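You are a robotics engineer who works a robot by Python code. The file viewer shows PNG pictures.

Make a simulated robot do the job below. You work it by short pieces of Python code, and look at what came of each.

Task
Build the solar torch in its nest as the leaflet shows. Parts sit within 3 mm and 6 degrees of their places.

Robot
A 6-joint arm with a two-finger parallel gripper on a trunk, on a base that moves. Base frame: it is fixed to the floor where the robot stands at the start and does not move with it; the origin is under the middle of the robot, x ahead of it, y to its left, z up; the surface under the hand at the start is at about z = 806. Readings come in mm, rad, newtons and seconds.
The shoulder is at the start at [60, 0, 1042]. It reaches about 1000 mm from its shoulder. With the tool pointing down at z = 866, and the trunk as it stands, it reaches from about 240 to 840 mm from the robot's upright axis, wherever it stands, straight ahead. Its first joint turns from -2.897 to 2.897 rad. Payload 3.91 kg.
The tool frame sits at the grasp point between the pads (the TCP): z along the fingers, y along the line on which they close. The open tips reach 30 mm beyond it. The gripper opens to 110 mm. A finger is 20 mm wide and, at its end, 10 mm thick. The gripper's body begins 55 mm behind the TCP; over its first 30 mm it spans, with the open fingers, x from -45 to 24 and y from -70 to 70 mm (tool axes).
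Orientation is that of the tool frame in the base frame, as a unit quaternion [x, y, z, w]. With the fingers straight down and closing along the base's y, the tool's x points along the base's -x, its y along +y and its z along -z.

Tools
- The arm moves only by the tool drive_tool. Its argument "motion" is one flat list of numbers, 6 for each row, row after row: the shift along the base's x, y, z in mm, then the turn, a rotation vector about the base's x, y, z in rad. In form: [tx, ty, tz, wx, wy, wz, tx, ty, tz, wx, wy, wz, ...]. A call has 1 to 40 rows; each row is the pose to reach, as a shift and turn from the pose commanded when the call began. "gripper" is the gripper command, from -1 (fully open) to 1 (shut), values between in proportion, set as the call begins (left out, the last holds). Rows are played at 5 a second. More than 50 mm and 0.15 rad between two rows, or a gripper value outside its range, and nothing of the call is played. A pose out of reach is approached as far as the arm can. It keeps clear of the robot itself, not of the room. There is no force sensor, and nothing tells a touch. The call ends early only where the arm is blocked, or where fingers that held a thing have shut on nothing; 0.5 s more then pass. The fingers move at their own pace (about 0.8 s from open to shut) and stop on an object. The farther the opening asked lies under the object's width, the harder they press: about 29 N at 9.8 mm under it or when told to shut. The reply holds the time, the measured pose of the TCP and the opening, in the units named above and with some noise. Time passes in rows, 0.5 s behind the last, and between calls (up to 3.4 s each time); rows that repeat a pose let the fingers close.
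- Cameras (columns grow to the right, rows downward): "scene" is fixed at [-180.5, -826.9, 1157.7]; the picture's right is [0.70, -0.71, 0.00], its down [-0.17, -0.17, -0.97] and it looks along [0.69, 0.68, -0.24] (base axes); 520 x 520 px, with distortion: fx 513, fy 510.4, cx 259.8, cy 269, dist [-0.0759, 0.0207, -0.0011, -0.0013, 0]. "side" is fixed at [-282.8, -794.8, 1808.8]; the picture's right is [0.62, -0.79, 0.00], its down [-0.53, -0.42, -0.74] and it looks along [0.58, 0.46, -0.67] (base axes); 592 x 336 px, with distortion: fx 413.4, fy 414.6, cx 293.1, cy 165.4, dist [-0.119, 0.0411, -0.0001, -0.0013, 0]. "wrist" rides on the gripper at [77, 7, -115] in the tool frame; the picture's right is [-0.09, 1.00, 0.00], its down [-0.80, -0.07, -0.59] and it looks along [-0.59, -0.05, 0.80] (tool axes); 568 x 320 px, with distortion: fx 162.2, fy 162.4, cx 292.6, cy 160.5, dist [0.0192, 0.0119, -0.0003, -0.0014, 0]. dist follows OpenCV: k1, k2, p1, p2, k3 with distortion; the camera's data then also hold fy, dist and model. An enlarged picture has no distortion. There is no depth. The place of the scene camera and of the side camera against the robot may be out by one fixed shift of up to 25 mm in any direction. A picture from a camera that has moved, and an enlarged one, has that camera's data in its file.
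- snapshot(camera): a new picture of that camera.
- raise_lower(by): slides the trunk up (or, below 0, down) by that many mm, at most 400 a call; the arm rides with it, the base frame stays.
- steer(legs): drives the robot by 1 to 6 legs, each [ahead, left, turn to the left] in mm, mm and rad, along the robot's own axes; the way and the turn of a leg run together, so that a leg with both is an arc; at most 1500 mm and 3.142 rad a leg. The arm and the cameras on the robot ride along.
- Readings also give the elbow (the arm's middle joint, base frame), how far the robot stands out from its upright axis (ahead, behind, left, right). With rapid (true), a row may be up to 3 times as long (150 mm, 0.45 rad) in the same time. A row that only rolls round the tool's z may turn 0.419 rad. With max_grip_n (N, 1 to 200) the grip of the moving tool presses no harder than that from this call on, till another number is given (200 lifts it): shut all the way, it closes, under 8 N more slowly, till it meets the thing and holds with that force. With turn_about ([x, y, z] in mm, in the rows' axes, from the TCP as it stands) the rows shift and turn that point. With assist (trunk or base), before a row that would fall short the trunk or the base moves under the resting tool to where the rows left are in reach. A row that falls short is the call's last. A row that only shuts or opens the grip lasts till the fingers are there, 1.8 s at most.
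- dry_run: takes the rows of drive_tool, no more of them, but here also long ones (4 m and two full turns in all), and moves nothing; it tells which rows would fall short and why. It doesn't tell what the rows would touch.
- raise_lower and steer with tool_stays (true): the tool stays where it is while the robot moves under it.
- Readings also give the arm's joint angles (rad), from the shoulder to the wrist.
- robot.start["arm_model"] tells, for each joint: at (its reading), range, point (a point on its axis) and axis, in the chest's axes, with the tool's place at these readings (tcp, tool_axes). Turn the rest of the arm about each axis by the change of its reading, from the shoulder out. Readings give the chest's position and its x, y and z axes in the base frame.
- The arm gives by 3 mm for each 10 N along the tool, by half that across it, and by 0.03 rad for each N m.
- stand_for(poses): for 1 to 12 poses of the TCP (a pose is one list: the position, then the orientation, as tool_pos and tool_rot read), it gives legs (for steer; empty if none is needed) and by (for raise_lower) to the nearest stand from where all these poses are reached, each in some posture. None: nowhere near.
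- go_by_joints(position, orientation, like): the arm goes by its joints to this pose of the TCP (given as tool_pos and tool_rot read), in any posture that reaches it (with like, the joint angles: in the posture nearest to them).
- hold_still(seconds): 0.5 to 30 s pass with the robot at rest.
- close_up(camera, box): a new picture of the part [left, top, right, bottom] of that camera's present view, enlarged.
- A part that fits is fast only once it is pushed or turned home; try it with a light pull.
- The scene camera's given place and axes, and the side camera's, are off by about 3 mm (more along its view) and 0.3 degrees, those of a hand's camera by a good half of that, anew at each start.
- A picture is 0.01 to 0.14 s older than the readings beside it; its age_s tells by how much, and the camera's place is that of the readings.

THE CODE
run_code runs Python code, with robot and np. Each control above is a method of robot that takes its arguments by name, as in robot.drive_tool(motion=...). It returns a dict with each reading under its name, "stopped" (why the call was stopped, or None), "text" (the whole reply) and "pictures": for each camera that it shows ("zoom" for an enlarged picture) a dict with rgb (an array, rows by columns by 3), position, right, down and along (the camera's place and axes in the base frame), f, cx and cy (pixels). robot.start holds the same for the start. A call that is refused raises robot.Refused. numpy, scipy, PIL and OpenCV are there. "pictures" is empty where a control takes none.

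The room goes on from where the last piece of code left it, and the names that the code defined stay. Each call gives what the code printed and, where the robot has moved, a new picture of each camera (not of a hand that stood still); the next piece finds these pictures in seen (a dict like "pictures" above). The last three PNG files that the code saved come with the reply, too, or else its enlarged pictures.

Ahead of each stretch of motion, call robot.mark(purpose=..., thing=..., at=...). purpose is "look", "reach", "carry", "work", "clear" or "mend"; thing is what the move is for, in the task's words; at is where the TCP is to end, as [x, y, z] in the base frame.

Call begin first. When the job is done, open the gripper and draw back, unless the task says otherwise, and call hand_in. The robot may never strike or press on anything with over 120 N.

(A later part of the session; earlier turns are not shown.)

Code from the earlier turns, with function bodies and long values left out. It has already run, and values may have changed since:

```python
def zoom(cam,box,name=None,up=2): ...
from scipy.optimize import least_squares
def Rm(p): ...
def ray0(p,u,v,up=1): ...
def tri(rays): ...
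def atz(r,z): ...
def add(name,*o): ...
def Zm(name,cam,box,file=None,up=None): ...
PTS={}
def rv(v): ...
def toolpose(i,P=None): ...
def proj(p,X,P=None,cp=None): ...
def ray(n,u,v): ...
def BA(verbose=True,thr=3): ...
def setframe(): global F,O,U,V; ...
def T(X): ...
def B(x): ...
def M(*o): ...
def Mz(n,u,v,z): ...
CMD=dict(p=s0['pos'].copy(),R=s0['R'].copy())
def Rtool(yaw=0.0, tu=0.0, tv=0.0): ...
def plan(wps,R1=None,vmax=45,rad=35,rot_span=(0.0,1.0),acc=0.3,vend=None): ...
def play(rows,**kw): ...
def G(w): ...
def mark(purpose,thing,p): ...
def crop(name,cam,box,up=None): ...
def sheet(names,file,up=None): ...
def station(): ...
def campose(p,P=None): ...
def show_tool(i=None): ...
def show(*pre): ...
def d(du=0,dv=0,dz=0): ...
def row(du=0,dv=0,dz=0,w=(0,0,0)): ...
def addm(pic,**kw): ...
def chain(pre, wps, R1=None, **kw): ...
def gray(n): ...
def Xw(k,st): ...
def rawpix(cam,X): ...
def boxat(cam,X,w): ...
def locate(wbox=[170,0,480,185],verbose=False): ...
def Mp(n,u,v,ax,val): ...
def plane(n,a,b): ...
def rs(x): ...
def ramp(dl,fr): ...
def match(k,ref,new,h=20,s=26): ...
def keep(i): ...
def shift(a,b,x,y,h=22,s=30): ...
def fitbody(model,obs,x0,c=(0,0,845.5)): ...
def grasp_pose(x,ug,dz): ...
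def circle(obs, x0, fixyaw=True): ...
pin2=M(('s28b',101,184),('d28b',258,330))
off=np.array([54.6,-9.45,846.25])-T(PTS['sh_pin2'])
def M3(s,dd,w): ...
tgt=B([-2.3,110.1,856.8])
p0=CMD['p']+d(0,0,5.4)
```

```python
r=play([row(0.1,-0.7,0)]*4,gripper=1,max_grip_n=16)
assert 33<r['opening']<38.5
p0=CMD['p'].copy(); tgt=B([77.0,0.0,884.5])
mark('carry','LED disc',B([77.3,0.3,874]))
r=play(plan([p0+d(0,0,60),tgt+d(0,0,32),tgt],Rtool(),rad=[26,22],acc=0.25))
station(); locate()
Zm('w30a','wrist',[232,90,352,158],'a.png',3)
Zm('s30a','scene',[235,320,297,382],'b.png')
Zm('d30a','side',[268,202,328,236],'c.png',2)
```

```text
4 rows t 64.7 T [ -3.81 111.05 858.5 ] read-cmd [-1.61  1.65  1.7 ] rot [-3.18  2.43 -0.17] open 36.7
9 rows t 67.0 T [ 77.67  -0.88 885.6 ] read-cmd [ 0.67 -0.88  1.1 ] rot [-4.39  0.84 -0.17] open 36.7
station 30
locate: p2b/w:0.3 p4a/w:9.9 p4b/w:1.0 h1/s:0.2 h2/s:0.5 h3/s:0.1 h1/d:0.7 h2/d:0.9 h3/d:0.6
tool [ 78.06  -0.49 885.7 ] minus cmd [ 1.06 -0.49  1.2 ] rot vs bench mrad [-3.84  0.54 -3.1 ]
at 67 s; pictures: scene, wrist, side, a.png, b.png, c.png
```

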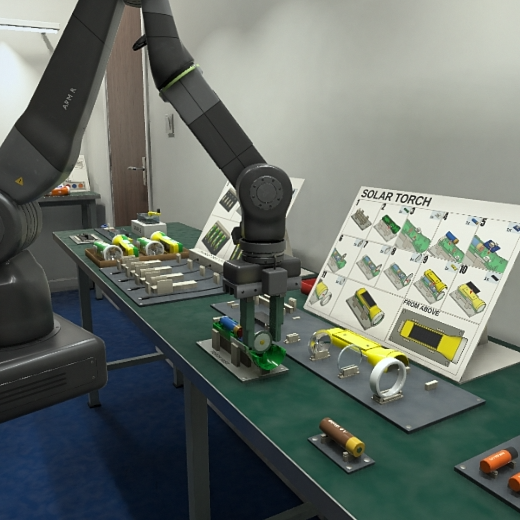

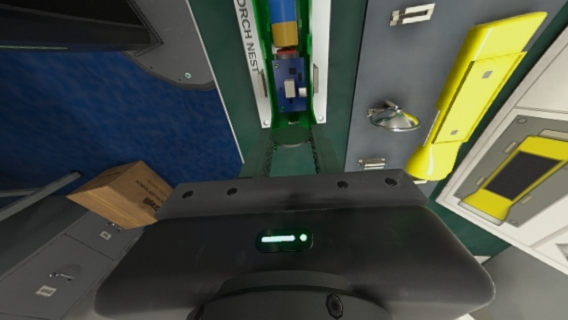

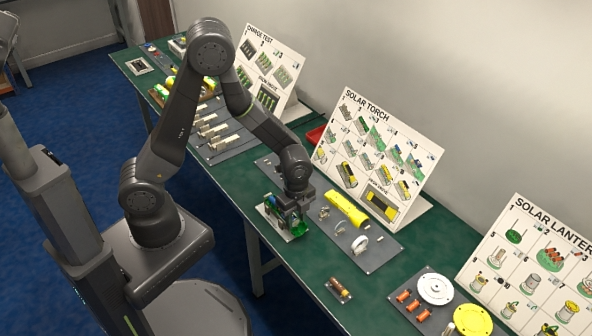

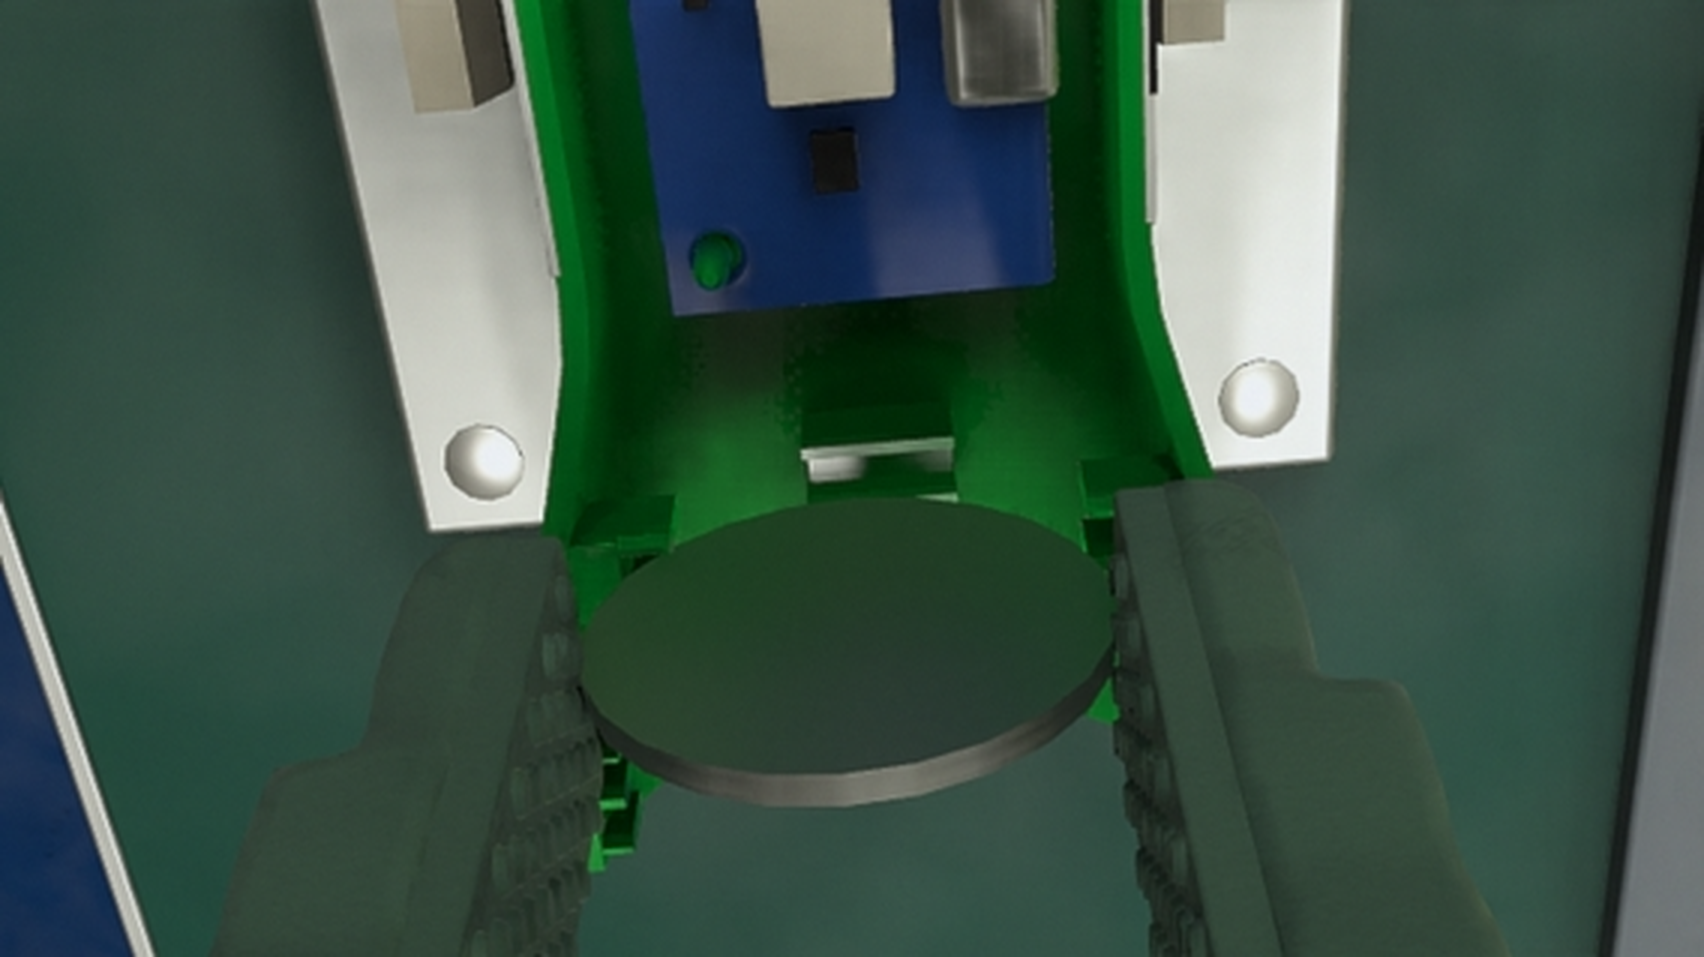

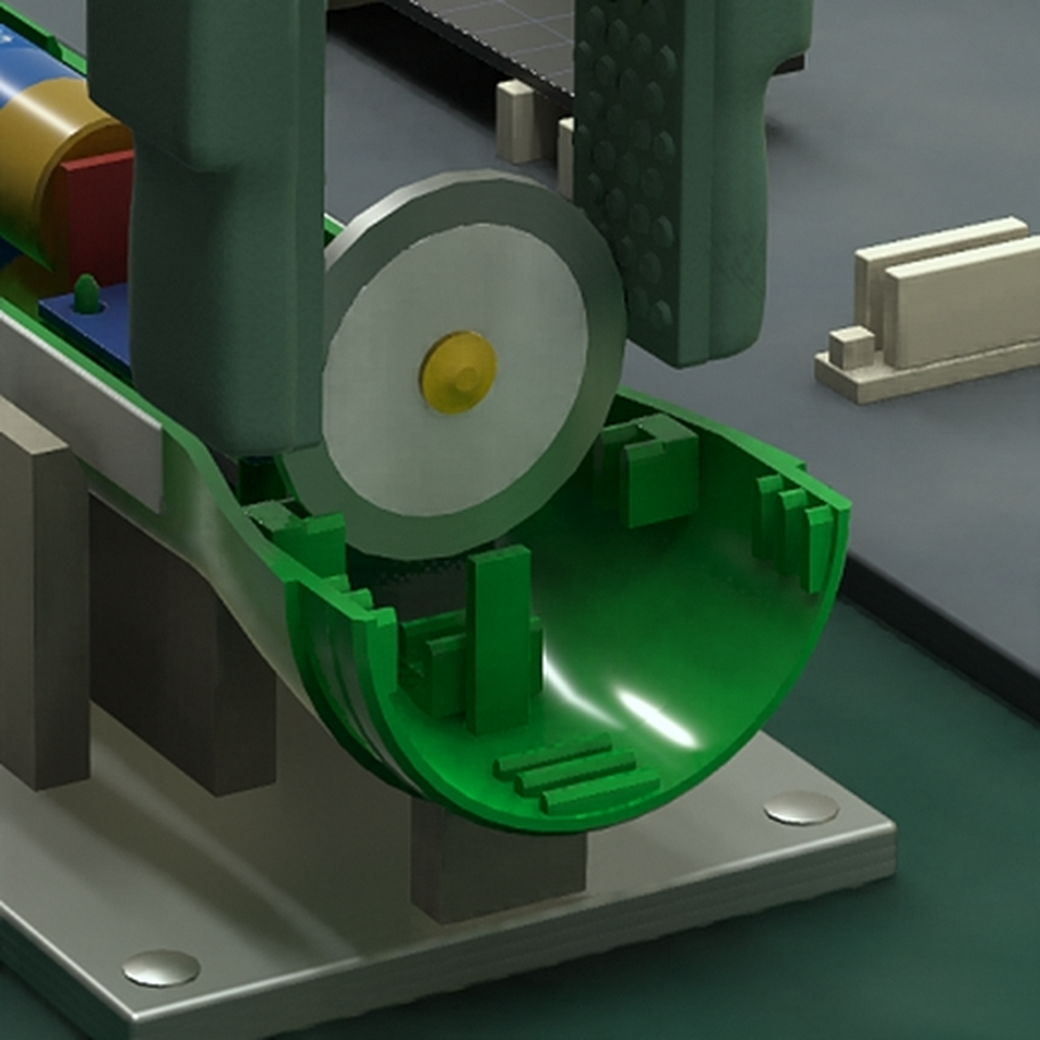

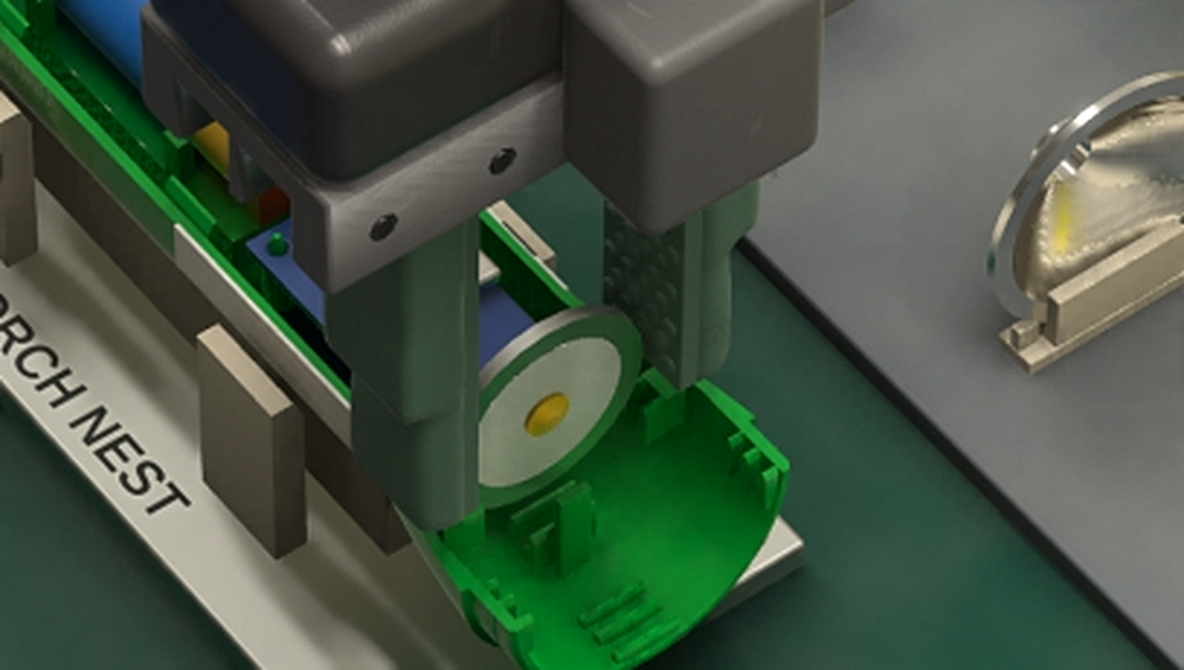

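```python
addm('w30a',B=(484,461),C=(1258,397),p2b=(415,113),p4b=(1224,39))
keep(30); BA(False); show_tool()
def circle2(obs,x0,r,th,sr=0.15):
    def res(x):
        R=rv([0,x[3],x[4]]); out=[]
        for n,u,v,f in obs:
            c=x[:3]+R[:,0]*f*x[6]
            a=np.linspace(0,2*np.pi,1441)
            C=proj(n,B(c+x[5]*(np.outer(np.cos(a),R[:,1])+np.outer(np.sin(a),R[:,2]))))
            j=int(np.clip(np.argmin(np.linalg.norm(C-[u,v],axis=1)),1,1439)); t=C[j+1]-C[j-1]; t/=np.linalg.norm(t); e=np.array([u,v])-C[j]
            out.append((t[0]*e[1]-t[1]*e[0])/1.3)
        return out+[(x[5]-r)/sr,(x[6]-th)/sr]
    x0=np.r_[x0,0,0,r,th]
    s=least_squares(lambda e:res(x0+e*[1,1,1,.05,.05,1,1]),np.zeros(7),loss='soft_l1',f_scale=2,diff_step=None); x=x0+s.x*[1,1,1,.05,.05,1,1]
    print('centre',x[:3],'tilt(top to head) yaw deg',np.degrees(x[3:5]),'r thick',x[5:],'res',np.round(s.fun,1)); return x
x=circle2([('w30a',*p,-.5) for p in [(905,498),(830,774),(581,655),(700,538),(1075,545),(680,752),(1030,718)]]+[('w30a',*p,.5) for p in [(830,807),(1000,769),(700,791)]]
 +[('s30a',*p,.5) for p in [(627,310),(410,560),(545,497),(320,522),(500,177)]]+[('s30a',*p,-.5) for p in [(470,169),(380,196)]]
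 +[('d30a',*p,.5) for p in [(643,352),(505,507),(590,458)]]+[('d30a',*p,-.5) for p in [(595,304),(520,337)]],[78,0,856.5],18.4,2.6,0.4)
print('slot floor edges',Mz('w30a',805,460,831),Mz('w30a',810,484,826.5),'near blk',Mz('w30a',672,548,845),Mz('w30a',672,538,845),Mz('w30a',621,559,845))
print('far blk',Mz('s30a',662,412,844.75),Mz('s30a',699,434,844.8),Mz('s30a',664,443,844.7))
```

```text
tool [ 77.88  -0.52 885.58] minus cmd [ 0.88 -0.52  1.08] rot vs bench mrad [-3.8  -0.5  -0.31]
centre [ 77.79  -0.67 856.22] tilt(top to head) yaw deg [2.  0.5] r thick [18.86  2.6 ] res [-1.  -1.7  1.2  1.2 -0.1  2.8  0.1 -1.  -0.9  1.6 -1.1  1.  -4.5  1.9  1.  -0.1  2.9 -1.2  1.2  3.3 -0.5 -1.4  1.1  0. ]
slot floor edges [ 74.98  -3.95 831.  ] [ 79.02  -4.06 826.5 ] near blk [ 74.98 -13.56 845.  ] [ 74.18 -13.44 845.  ] [ 75.53 -17.46 845.  ]
far blk [ 73.77  25.1  844.75] [ 80.22  25.27 844.8 ] [ 80.26  21.35 844.7 ]
at 67 s; pictures: none, as the robot has not moved
```

```python
mark('carry','LED disc',CMD['p']+d(-1,2.2,-10.2))
r=play([row(-1.0,2.2,z,(0,-0.017,0)) for z in [-0.6,-2,-4.5,-7.2,-9.2,-10.2]])
station(); locate()
Zm('w31a','wrist',[232,90,352,158],'a.png',2)
Zm('s31a','scene',[235,320,297,382],'b.png')
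print('disc',shift('s30a','s31a',460,375,40,130),'shell',shift('s30a','s31a',580,775,30))
```

```text
6 rows t 68.5 T [ 76.59   1.21 875.2 ] read-cmd [ 0.59 -0.99  0.9 ] rot [-2.18  1.02  2.62] open 36.7
station 31
locate: p2b/w:1.1 p4a/w:4.0 p4b/w:0.5 h1/s:0.5 h2/s:0.3 h3/s:0.5 h1/d:0.2 h2/d:0.3 h3/d:0.2
tool [ 77.14   1.75 875.87] minus cmd [ 1.14 -0.45  1.57] rot vs bench mrad [  0.33 -15.76  -0.62]
disc (21, 92, 0.97) shell (-1, 0, 0.98)
at 68 s; pictures: scene, wrist, side, a.png, b.png
```

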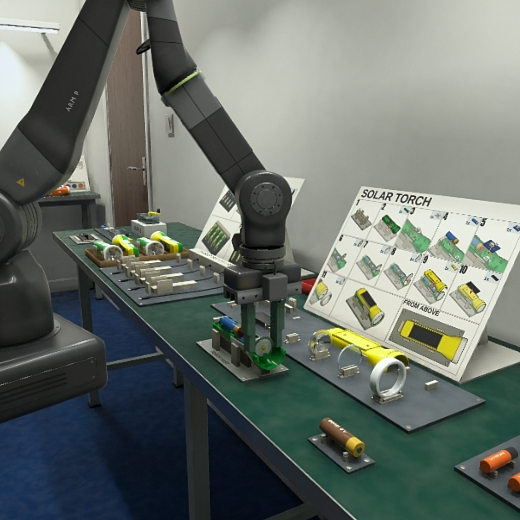

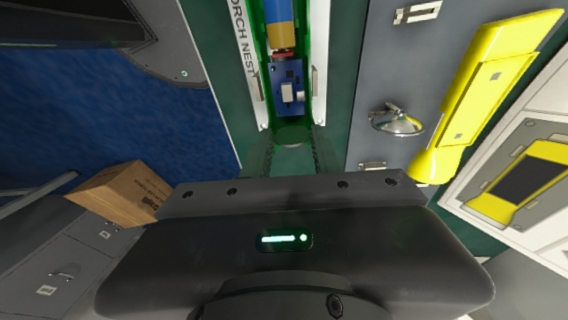

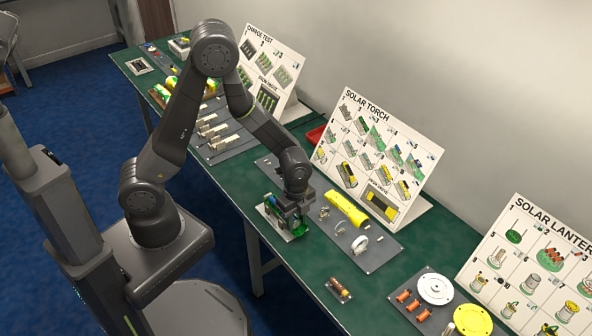

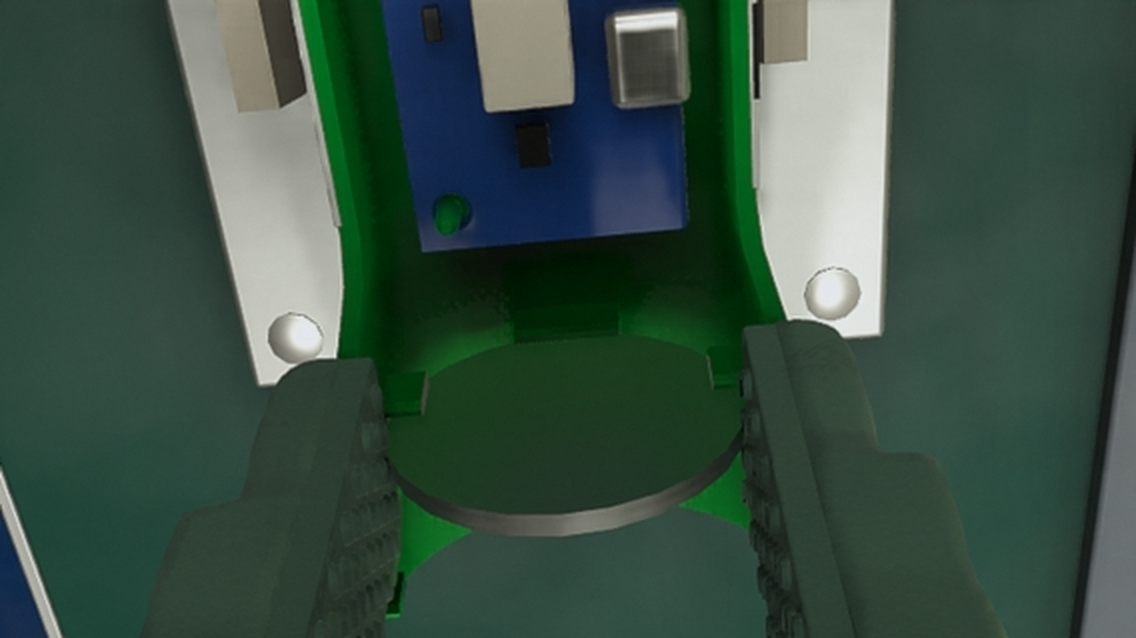

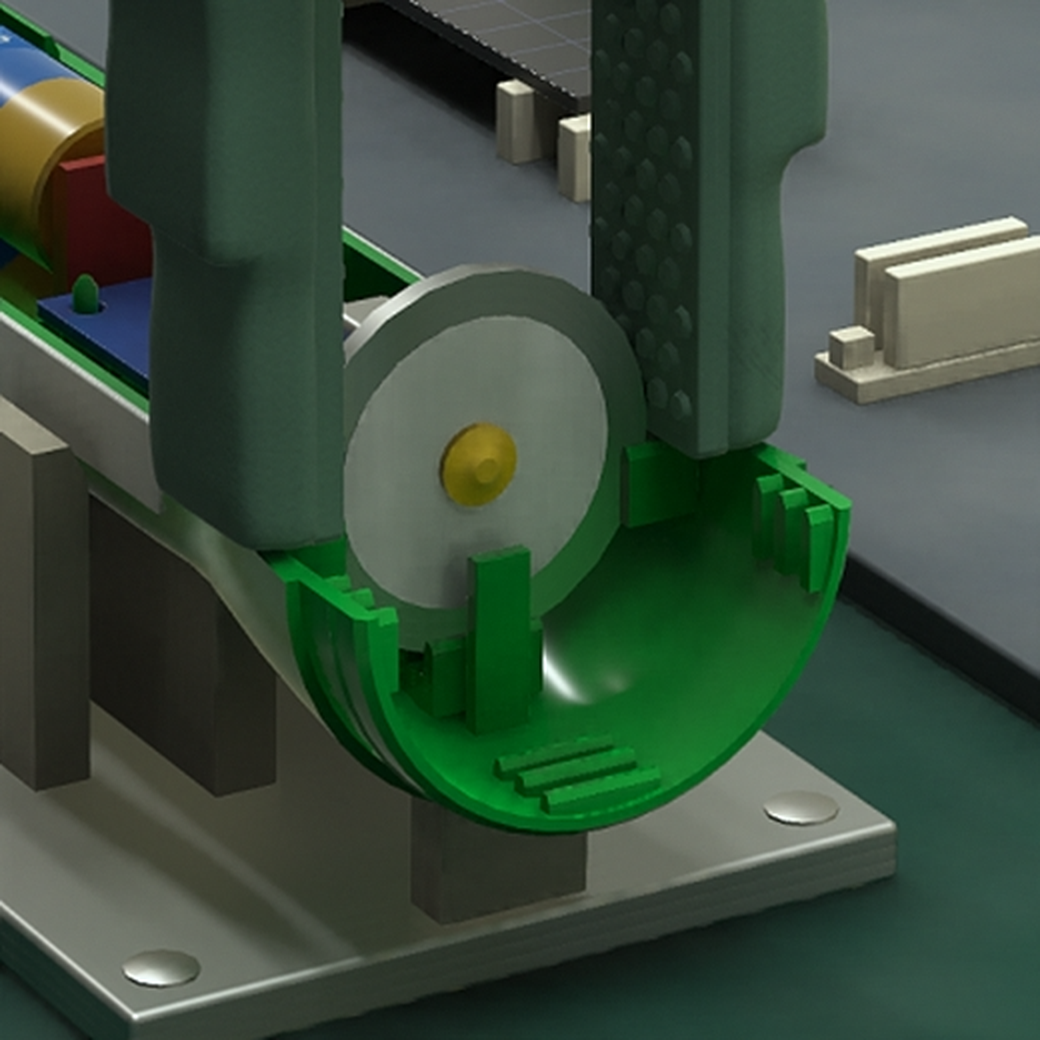

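```python
mark('clear','LED disc',CMD['p'])
r=play([row()],gripper=G(60))
station()
Zm('s32a','scene',[235,320,297,382],'b.png')
print('disc',shift('s31a','s32a',480,465,40,30),'shell',shift('s31a','s32a',580,775,30))
print(Mp('s32a',479,465+shift('s31a','s32a',480,465,40,30)[1],0,78.9))
```

```text
1 rows t 69.8 T [ 76.84   1.07 875.9 ] read-cmd [ 0.84 -1.13  1.6 ] rot [-3.77  2.24  2.6 ] open 59.5
station 32
disc (3, 16, 0.98) shell (2, 0, 0.98)
[ 78.9    1.81 844.38]
at 70 s; pictures: scene, wrist, side, b.png
```

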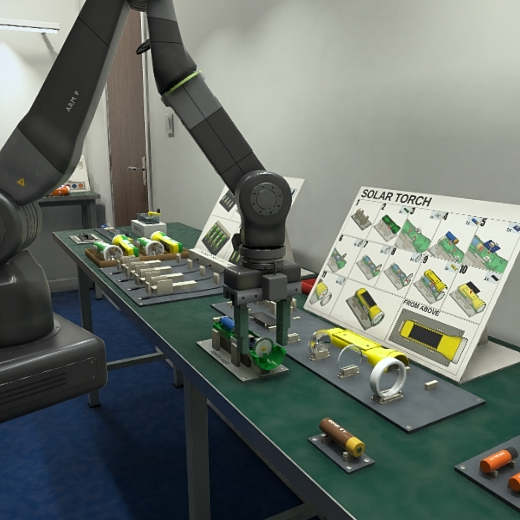

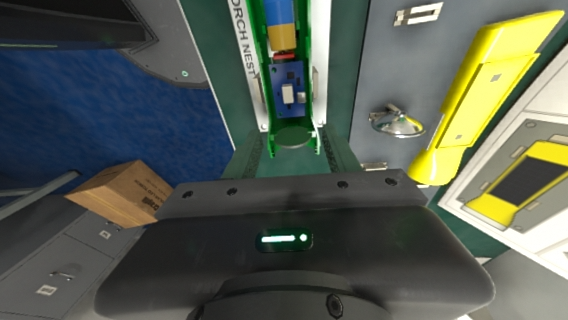

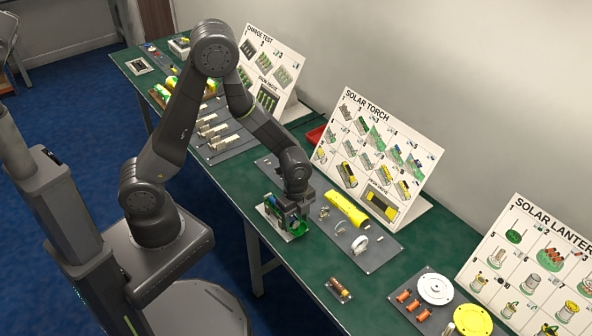

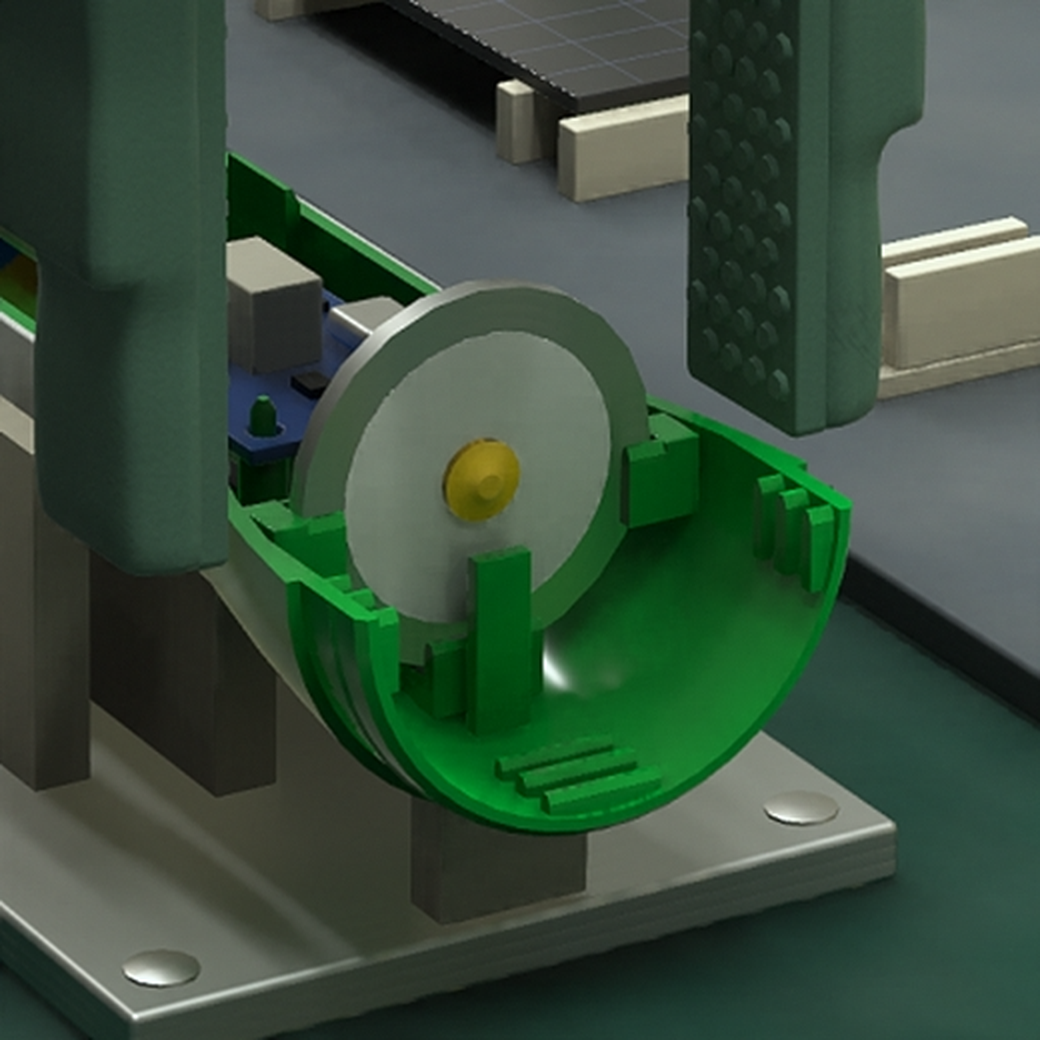

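```python
tgt=B([81.0,110.3,860.5]); p0=CMD['p'].copy()
mark('reach','reflector',tgt)
r=play(plan([p0+d(0,0,44),tgt+d(0,0,56),tgt],Rtool(),rad=[22,26],acc=0.25))
station(); locate([100,0,420,185])
Zm('w33a','wrist',[215,90,370,177],'a.png',2)
Zm('s33a','scene',[280,305,367,392],'b.png')
```

```text
9 rows t 72.0 T [ 80.96 110.52 859.2 ] read-cmd [-0.04  0.22 -1.3 ] rot [ 0.    0.   -0.17] open 59.5
station 33
locate: h1/s:0.2 h2/s:0.2 h3/s:0.2 h1/d:0.6 h2/d:0.6 h3/d:0.4
tool [ 80.51 109.8  859.14] minus cmd [-0.49 -0.5  -1.36] rot vs bench mrad [ 1.46 -0.21 -0.24]
at 72 s; pictures: scene, wrist, side, a.png, b.png
```

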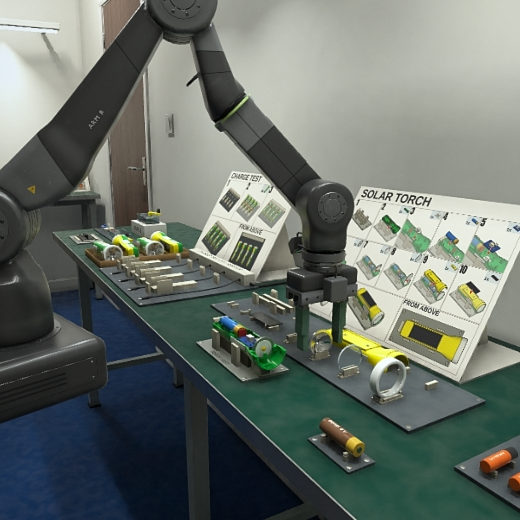

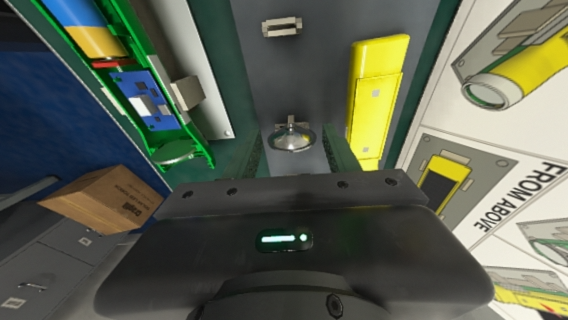

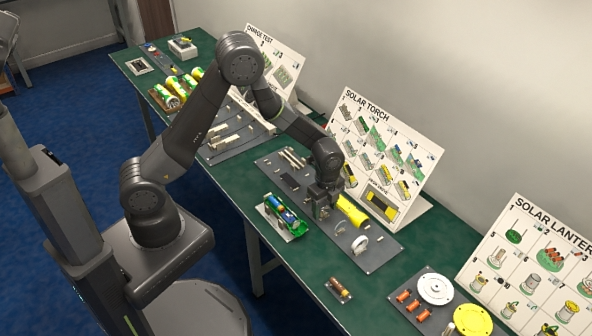

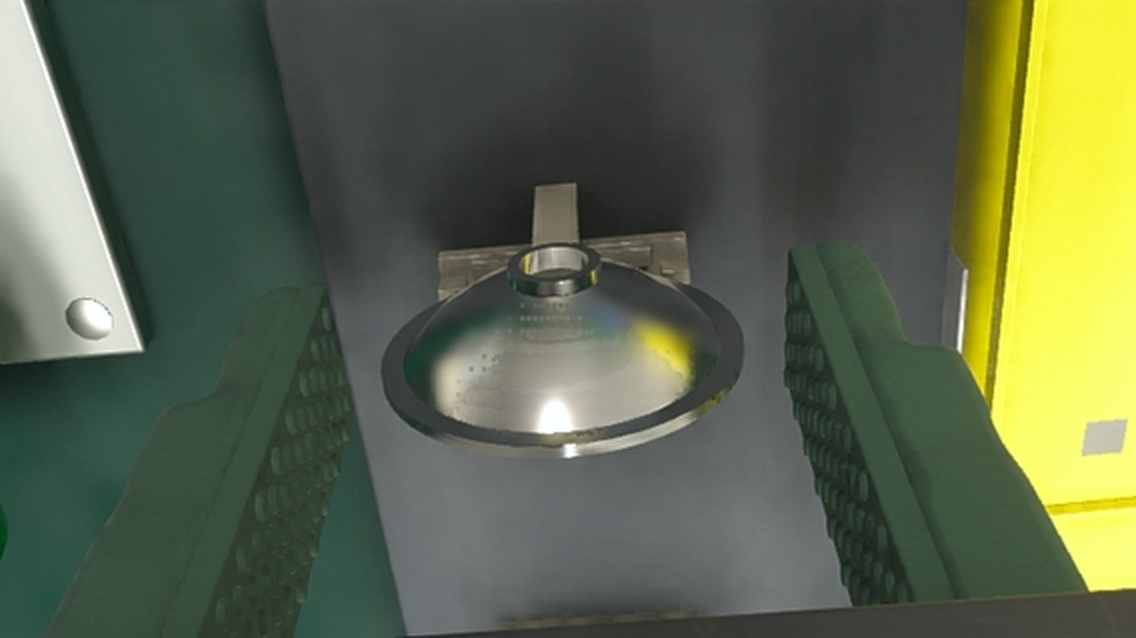

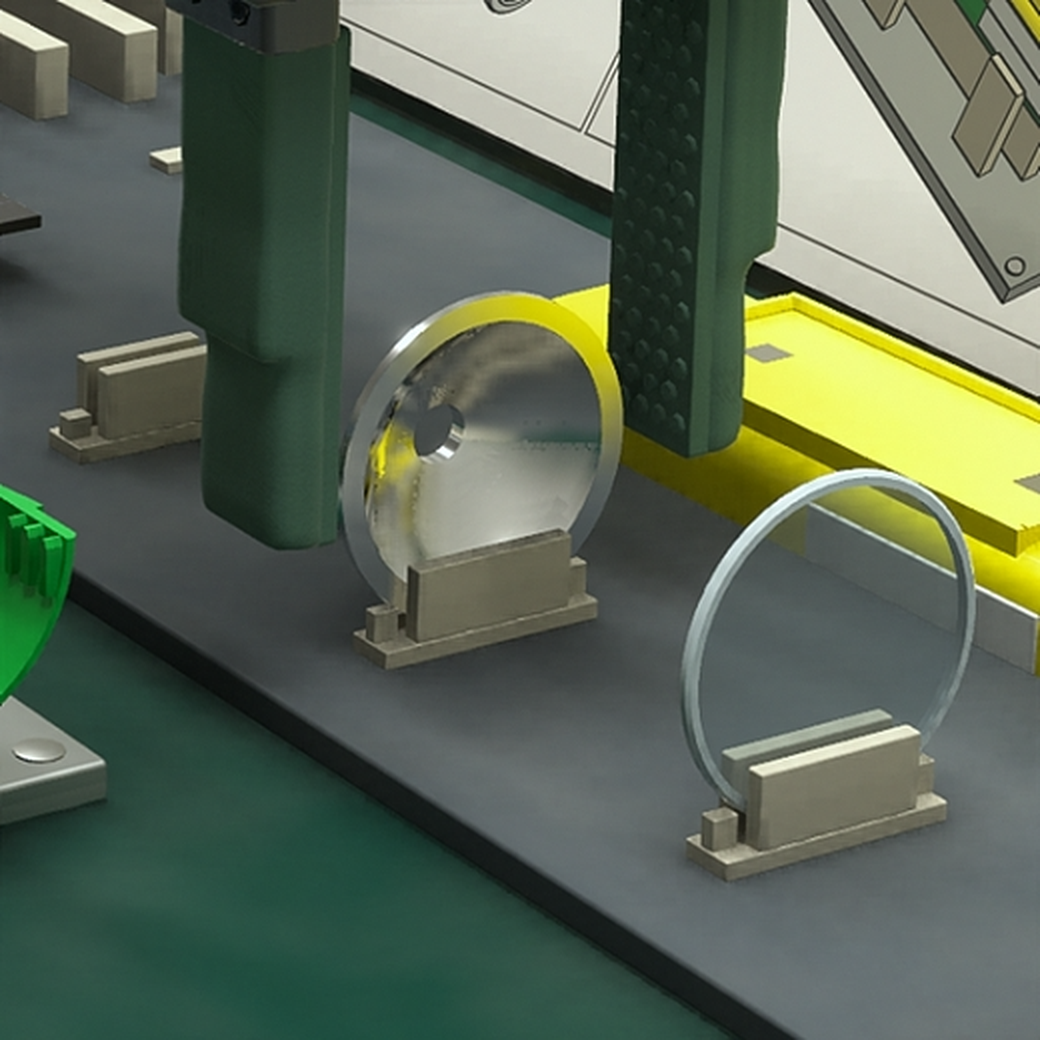

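```python
r=play([row(0.2,0.5,1.0)]*4,gripper=1,max_grip_n=16)
assert 44<r['opening']<50
p0=CMD['p'].copy(); tgt=B([93.6,2.0,885.0])
mark('carry','reflector',B([93.8,1.8,875.5]))
r=play(plan([p0+d(0,0,66),tgt+d(0,0,42),tgt],Rtool(),rad=[26,22],acc=0.25))
station(); locate()
Zm('w34a','wrist',[222,78,362,157],'a.png',3)
Zm('s34a','scene',[238,320,300,382],'b.png')
Zm('d34a','side',[270,204,330,238],'c.png',2)
```

```text
4 rows t 73.3 T [ 81.27 109.36 861.6 ] read-cmd [ 0.07 -1.44  0.1 ] rot [ 2.8   0.37 -0.17] open 47.2
9 rows t 75.4 T [ 92.83   0.52 885.  ] read-cmd [-0.77 -1.48  0.  ] rot [ 5.24  3.55 -0.17] open 47.2
station 34
locate: p4b/w:0.3 h1/s:0.4 h2/s:0.3 h3/s:0.4 h1/d:0.7 h2/d:0.3 h3/d:0.4
tool [ 93.11   1.07 885.13] minus cmd [-0.49 -0.93  0.13] rot vs bench mrad [ 4.6   2.16 -1.06]
at 75 s; pictures: scene, wrist, side, a.png, b.png, c.png
```

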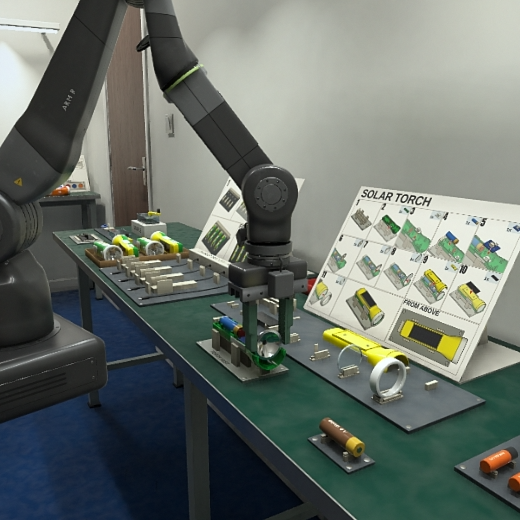

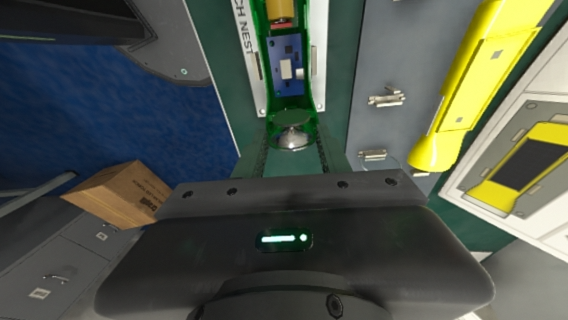

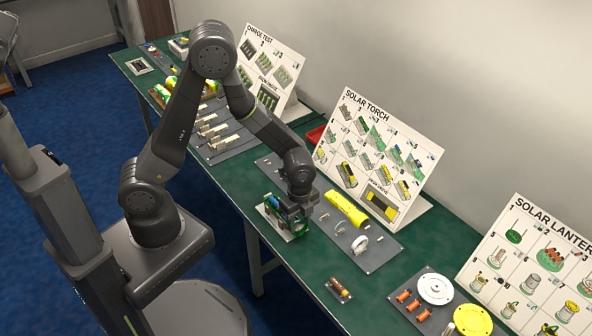

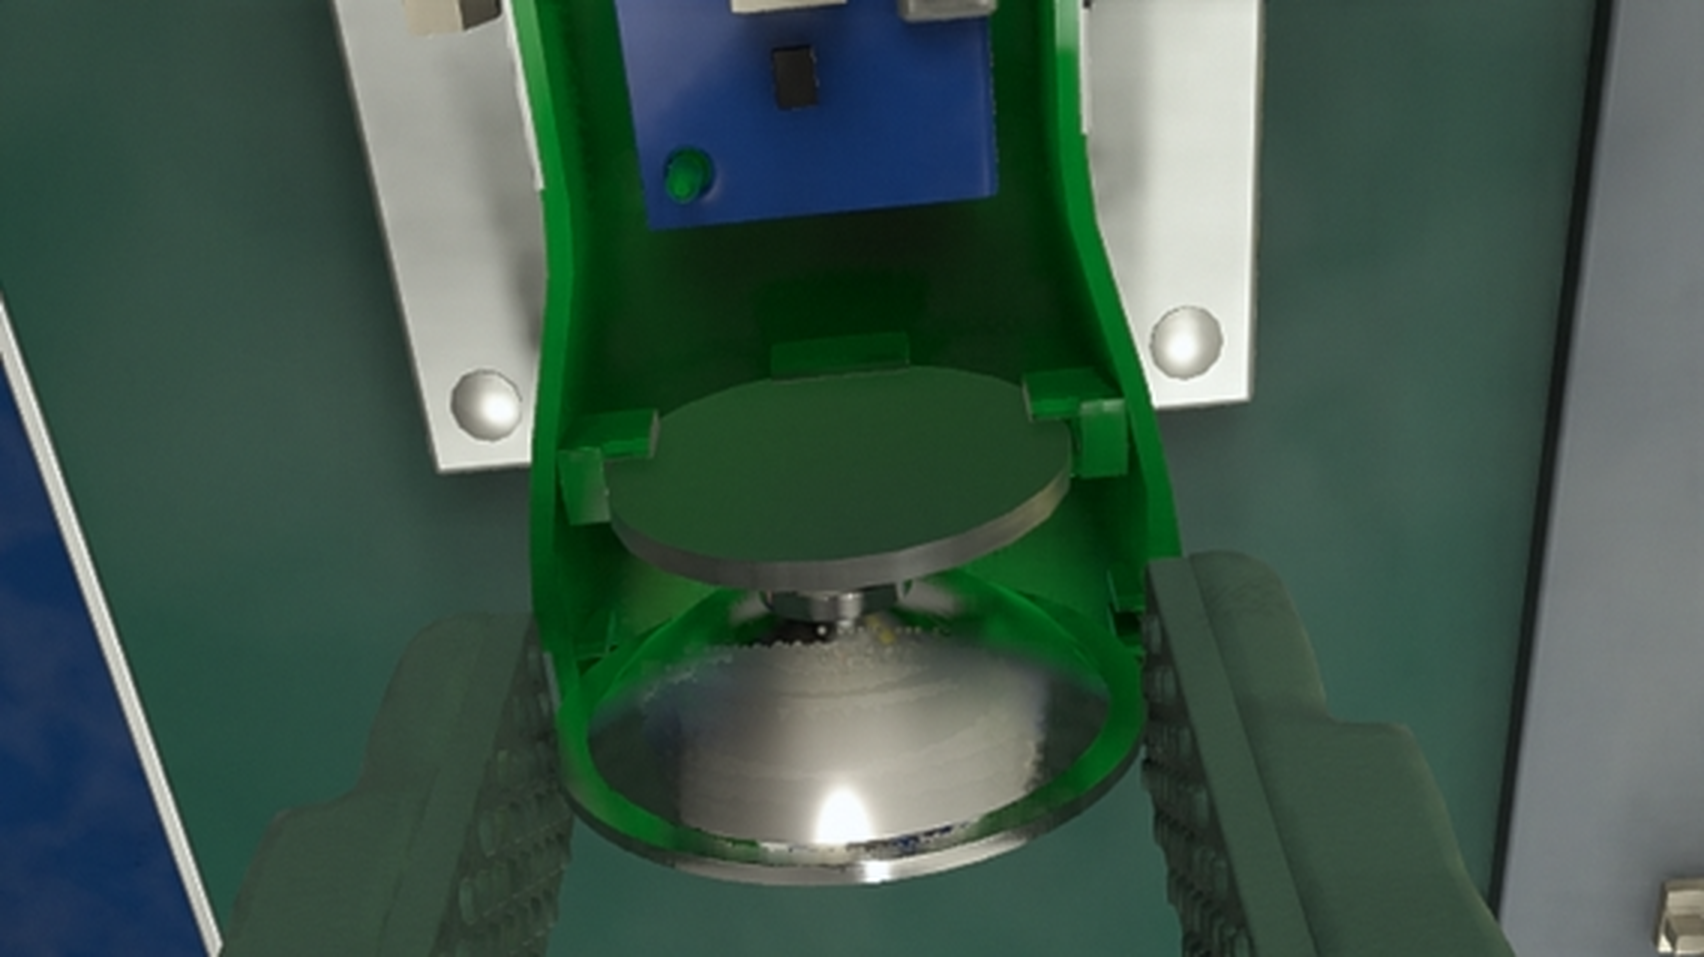

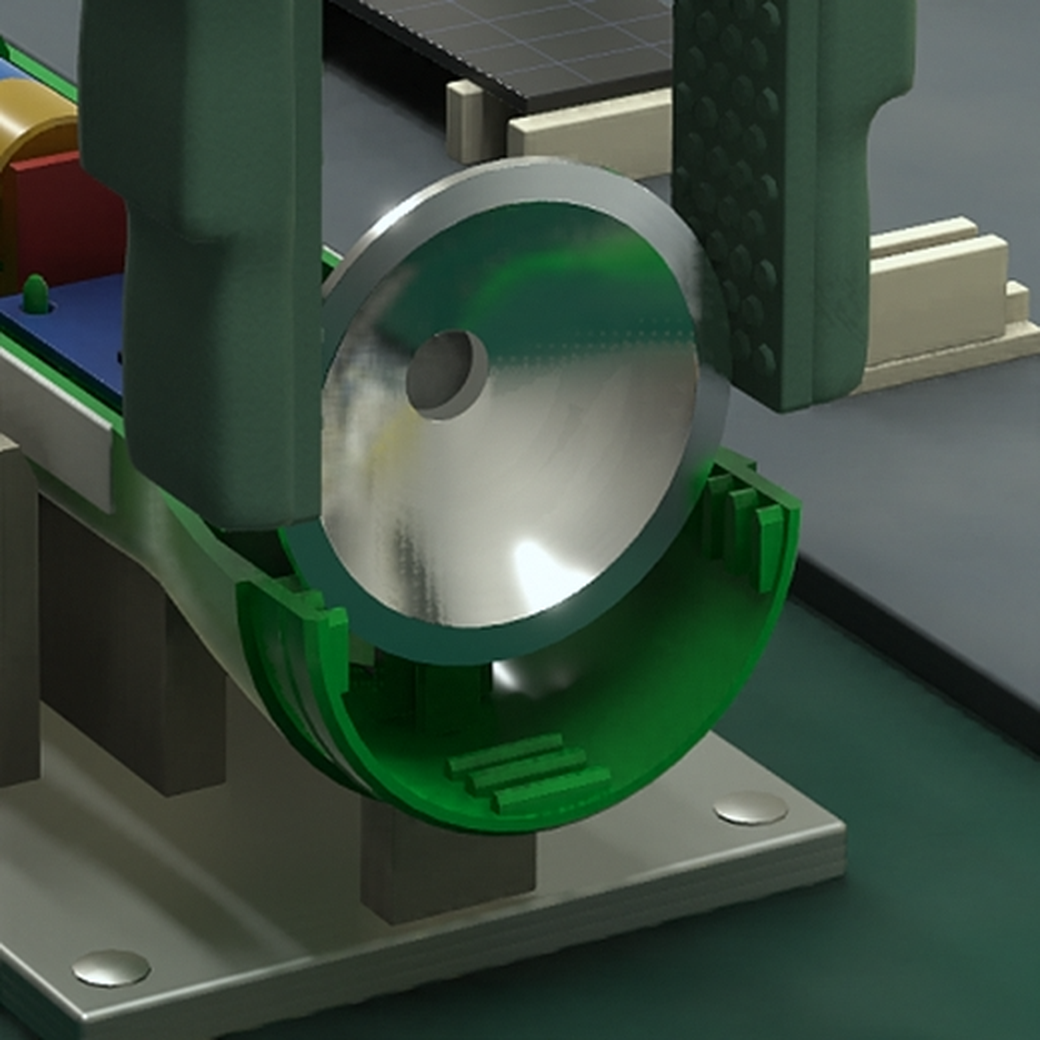

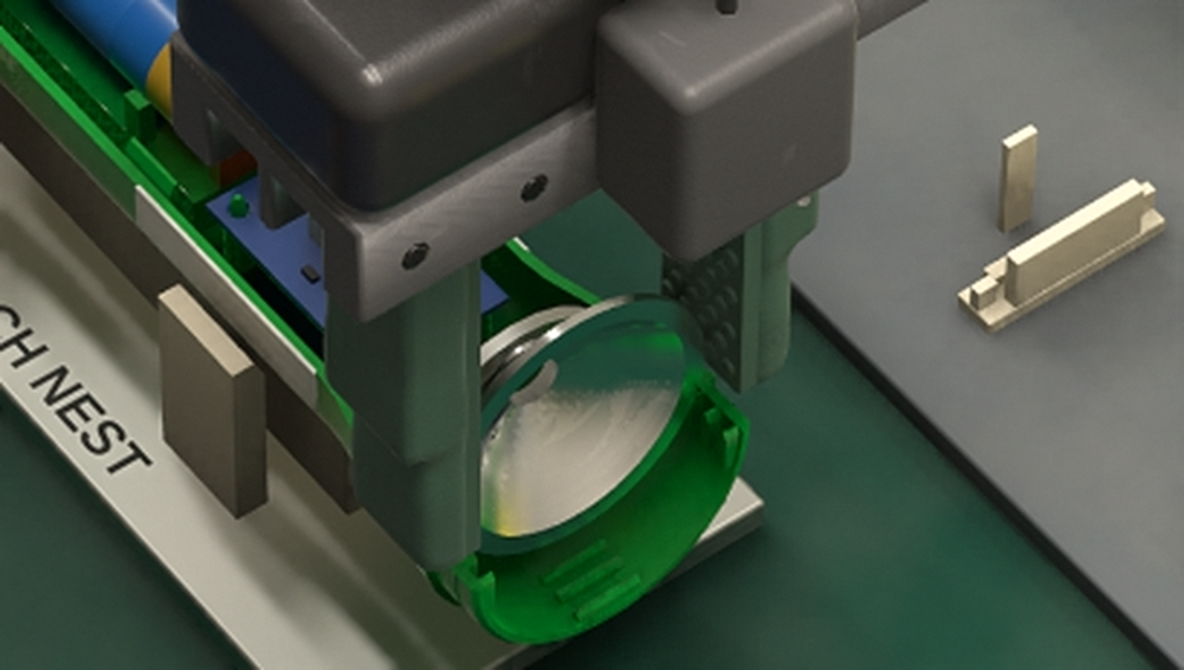

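```python
addm('w34a',B=(486,405),C=(1186,342),p2b=(410,37))
keep(34); BA(False); show_tool()
x=circle2([('w34a',*p,-.5) for p in [(830,866),(554,725),(700,852),(1000,838),(1146,700)]]+[('w34a',*p,.5) for p in [(830,886),(1000,858),(680,867),(600,835),(1100,798)]]
 +[('s34a',*p,.5) for p in [(732,360),(440,666),(600,602),(700,480),(360,644),(560,163)]]+[('s34a',*p,-.5) for p in [(535,155),(400,205),(340,268)]]
 +[('d34a',*p,.5) for p in [(702,350),(520,555),(630,492)]]+[('d34a',*p,-.5) for p in [(640,293),(570,316)]],[94,1,857],24.2,1.6,0.3)
print('blocks',Mz('w34a',1123,398,844.8),Mz('w34a',1128,473,844.8),Mz('w34a',558,452,844.8),Mz('w34a',570,525,844.8))
print('rib w',Mz('w34a',1114,598,845),Mz('w34a',1116,612,844.3),Mz('w34a',1118,634,844.3),Mz('w34a',612,655,844.3))
print('rib s',[Mp('s34a',*p,1,24.1) for p in [(708,478),(733,493),(761,511)]], 'blk s',Mp('s32a',699,434,1,25.4))
print('neck back',Mz('w34a',835,598,863.3),'LED top',Mz('w34a',830,561,863.7),Mz('w34a',830,591,863.7))
print('neck hole',Mp('s34a',447,375,1,x[1]))
```

```text
tool [ 93.13   0.84 885.13] minus cmd [-0.47 -1.16  0.13] rot vs bench mrad [ 3.24  2.38 -0.51]
centre [ 93.87   0.8  856.96] tilt(top to head) yaw deg [ 0.25 -0.43] r thick [24.26  1.67] res [-0.2  1.3  3.4 -3.3  0.7 -0.6 -3.6  2.4  0.1  0.4  0.6  1.5 -7.4 -4.1  4.4 -0.3  1.4  0.5 -2.6 -1.9  1.9  2.   1.2  1.9  0.2  0.2]
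blocks [ 74.12  24.84 844.8 ] [ 80.43  25.19 844.8 ] [ 74.48 -21.13 844.8 ] [ 80.78 -21.25 844.8 ]
rib w [ 91.37  23.89 845.  ] [ 93.03  24.11 844.3 ] [ 95.13  24.26 844.3 ] [ 93.16 -19.79 844.3 ]
rib s [array([ 92.55,  24.1 , 845.08]), array([ 96.93,  24.1 , 845.19]), array([101.79,  24.1 , 845.19])] blk s [ 79.89  25.4  844.64]
neck back [ 80.76   1.08 863.3 ] LED top [ 77.58   1.02 863.7 ] [ 79.97   0.78 863.7 ]
neck hole [ 83.72   0.8  856.93]
at 75 s; pictures: none, as the robot has not moved
```

```python
mark('carry','reflector',CMD['p']+d(0.5,0.9,-9.7))
r=play([row(0.5,0.9,z) for z in [-0.4,-1.6,-4,-6.7,-8.7,-9.7]])
station(); locate()
Zm('w35a','wrist',[222,78,362,157],'a.png',3)
Zm('s35a','scene',[238,320,300,382],'b.png')
print('refl',shift('s34a','s35a',500,175,30,130),'shell',shift('s34a','s35a',530,785,26))
```

```text
6 rows t 76.9 T [ 94.77   1.77 875.1 ] read-cmd [ 0.67 -1.13 -0.2 ] rot [ 2.43  3.18 -0.17] open 47.2
station 35
locate: h1/s:0.3 h2/s:0.2 h3/s:0.2 h1/d:0.3 h2/d:0.1 h3/d:0.3
tool [ 93.51   2.49 875.57] minus cmd [-0.59 -0.41  0.27] rot vs bench mrad [ 2.32  2.5  -0.04]
refl (123, -63, 0.8) shell (0, 0, 0.94)
at 77 s; pictures: scene, wrist, side, a.png, b.png
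```

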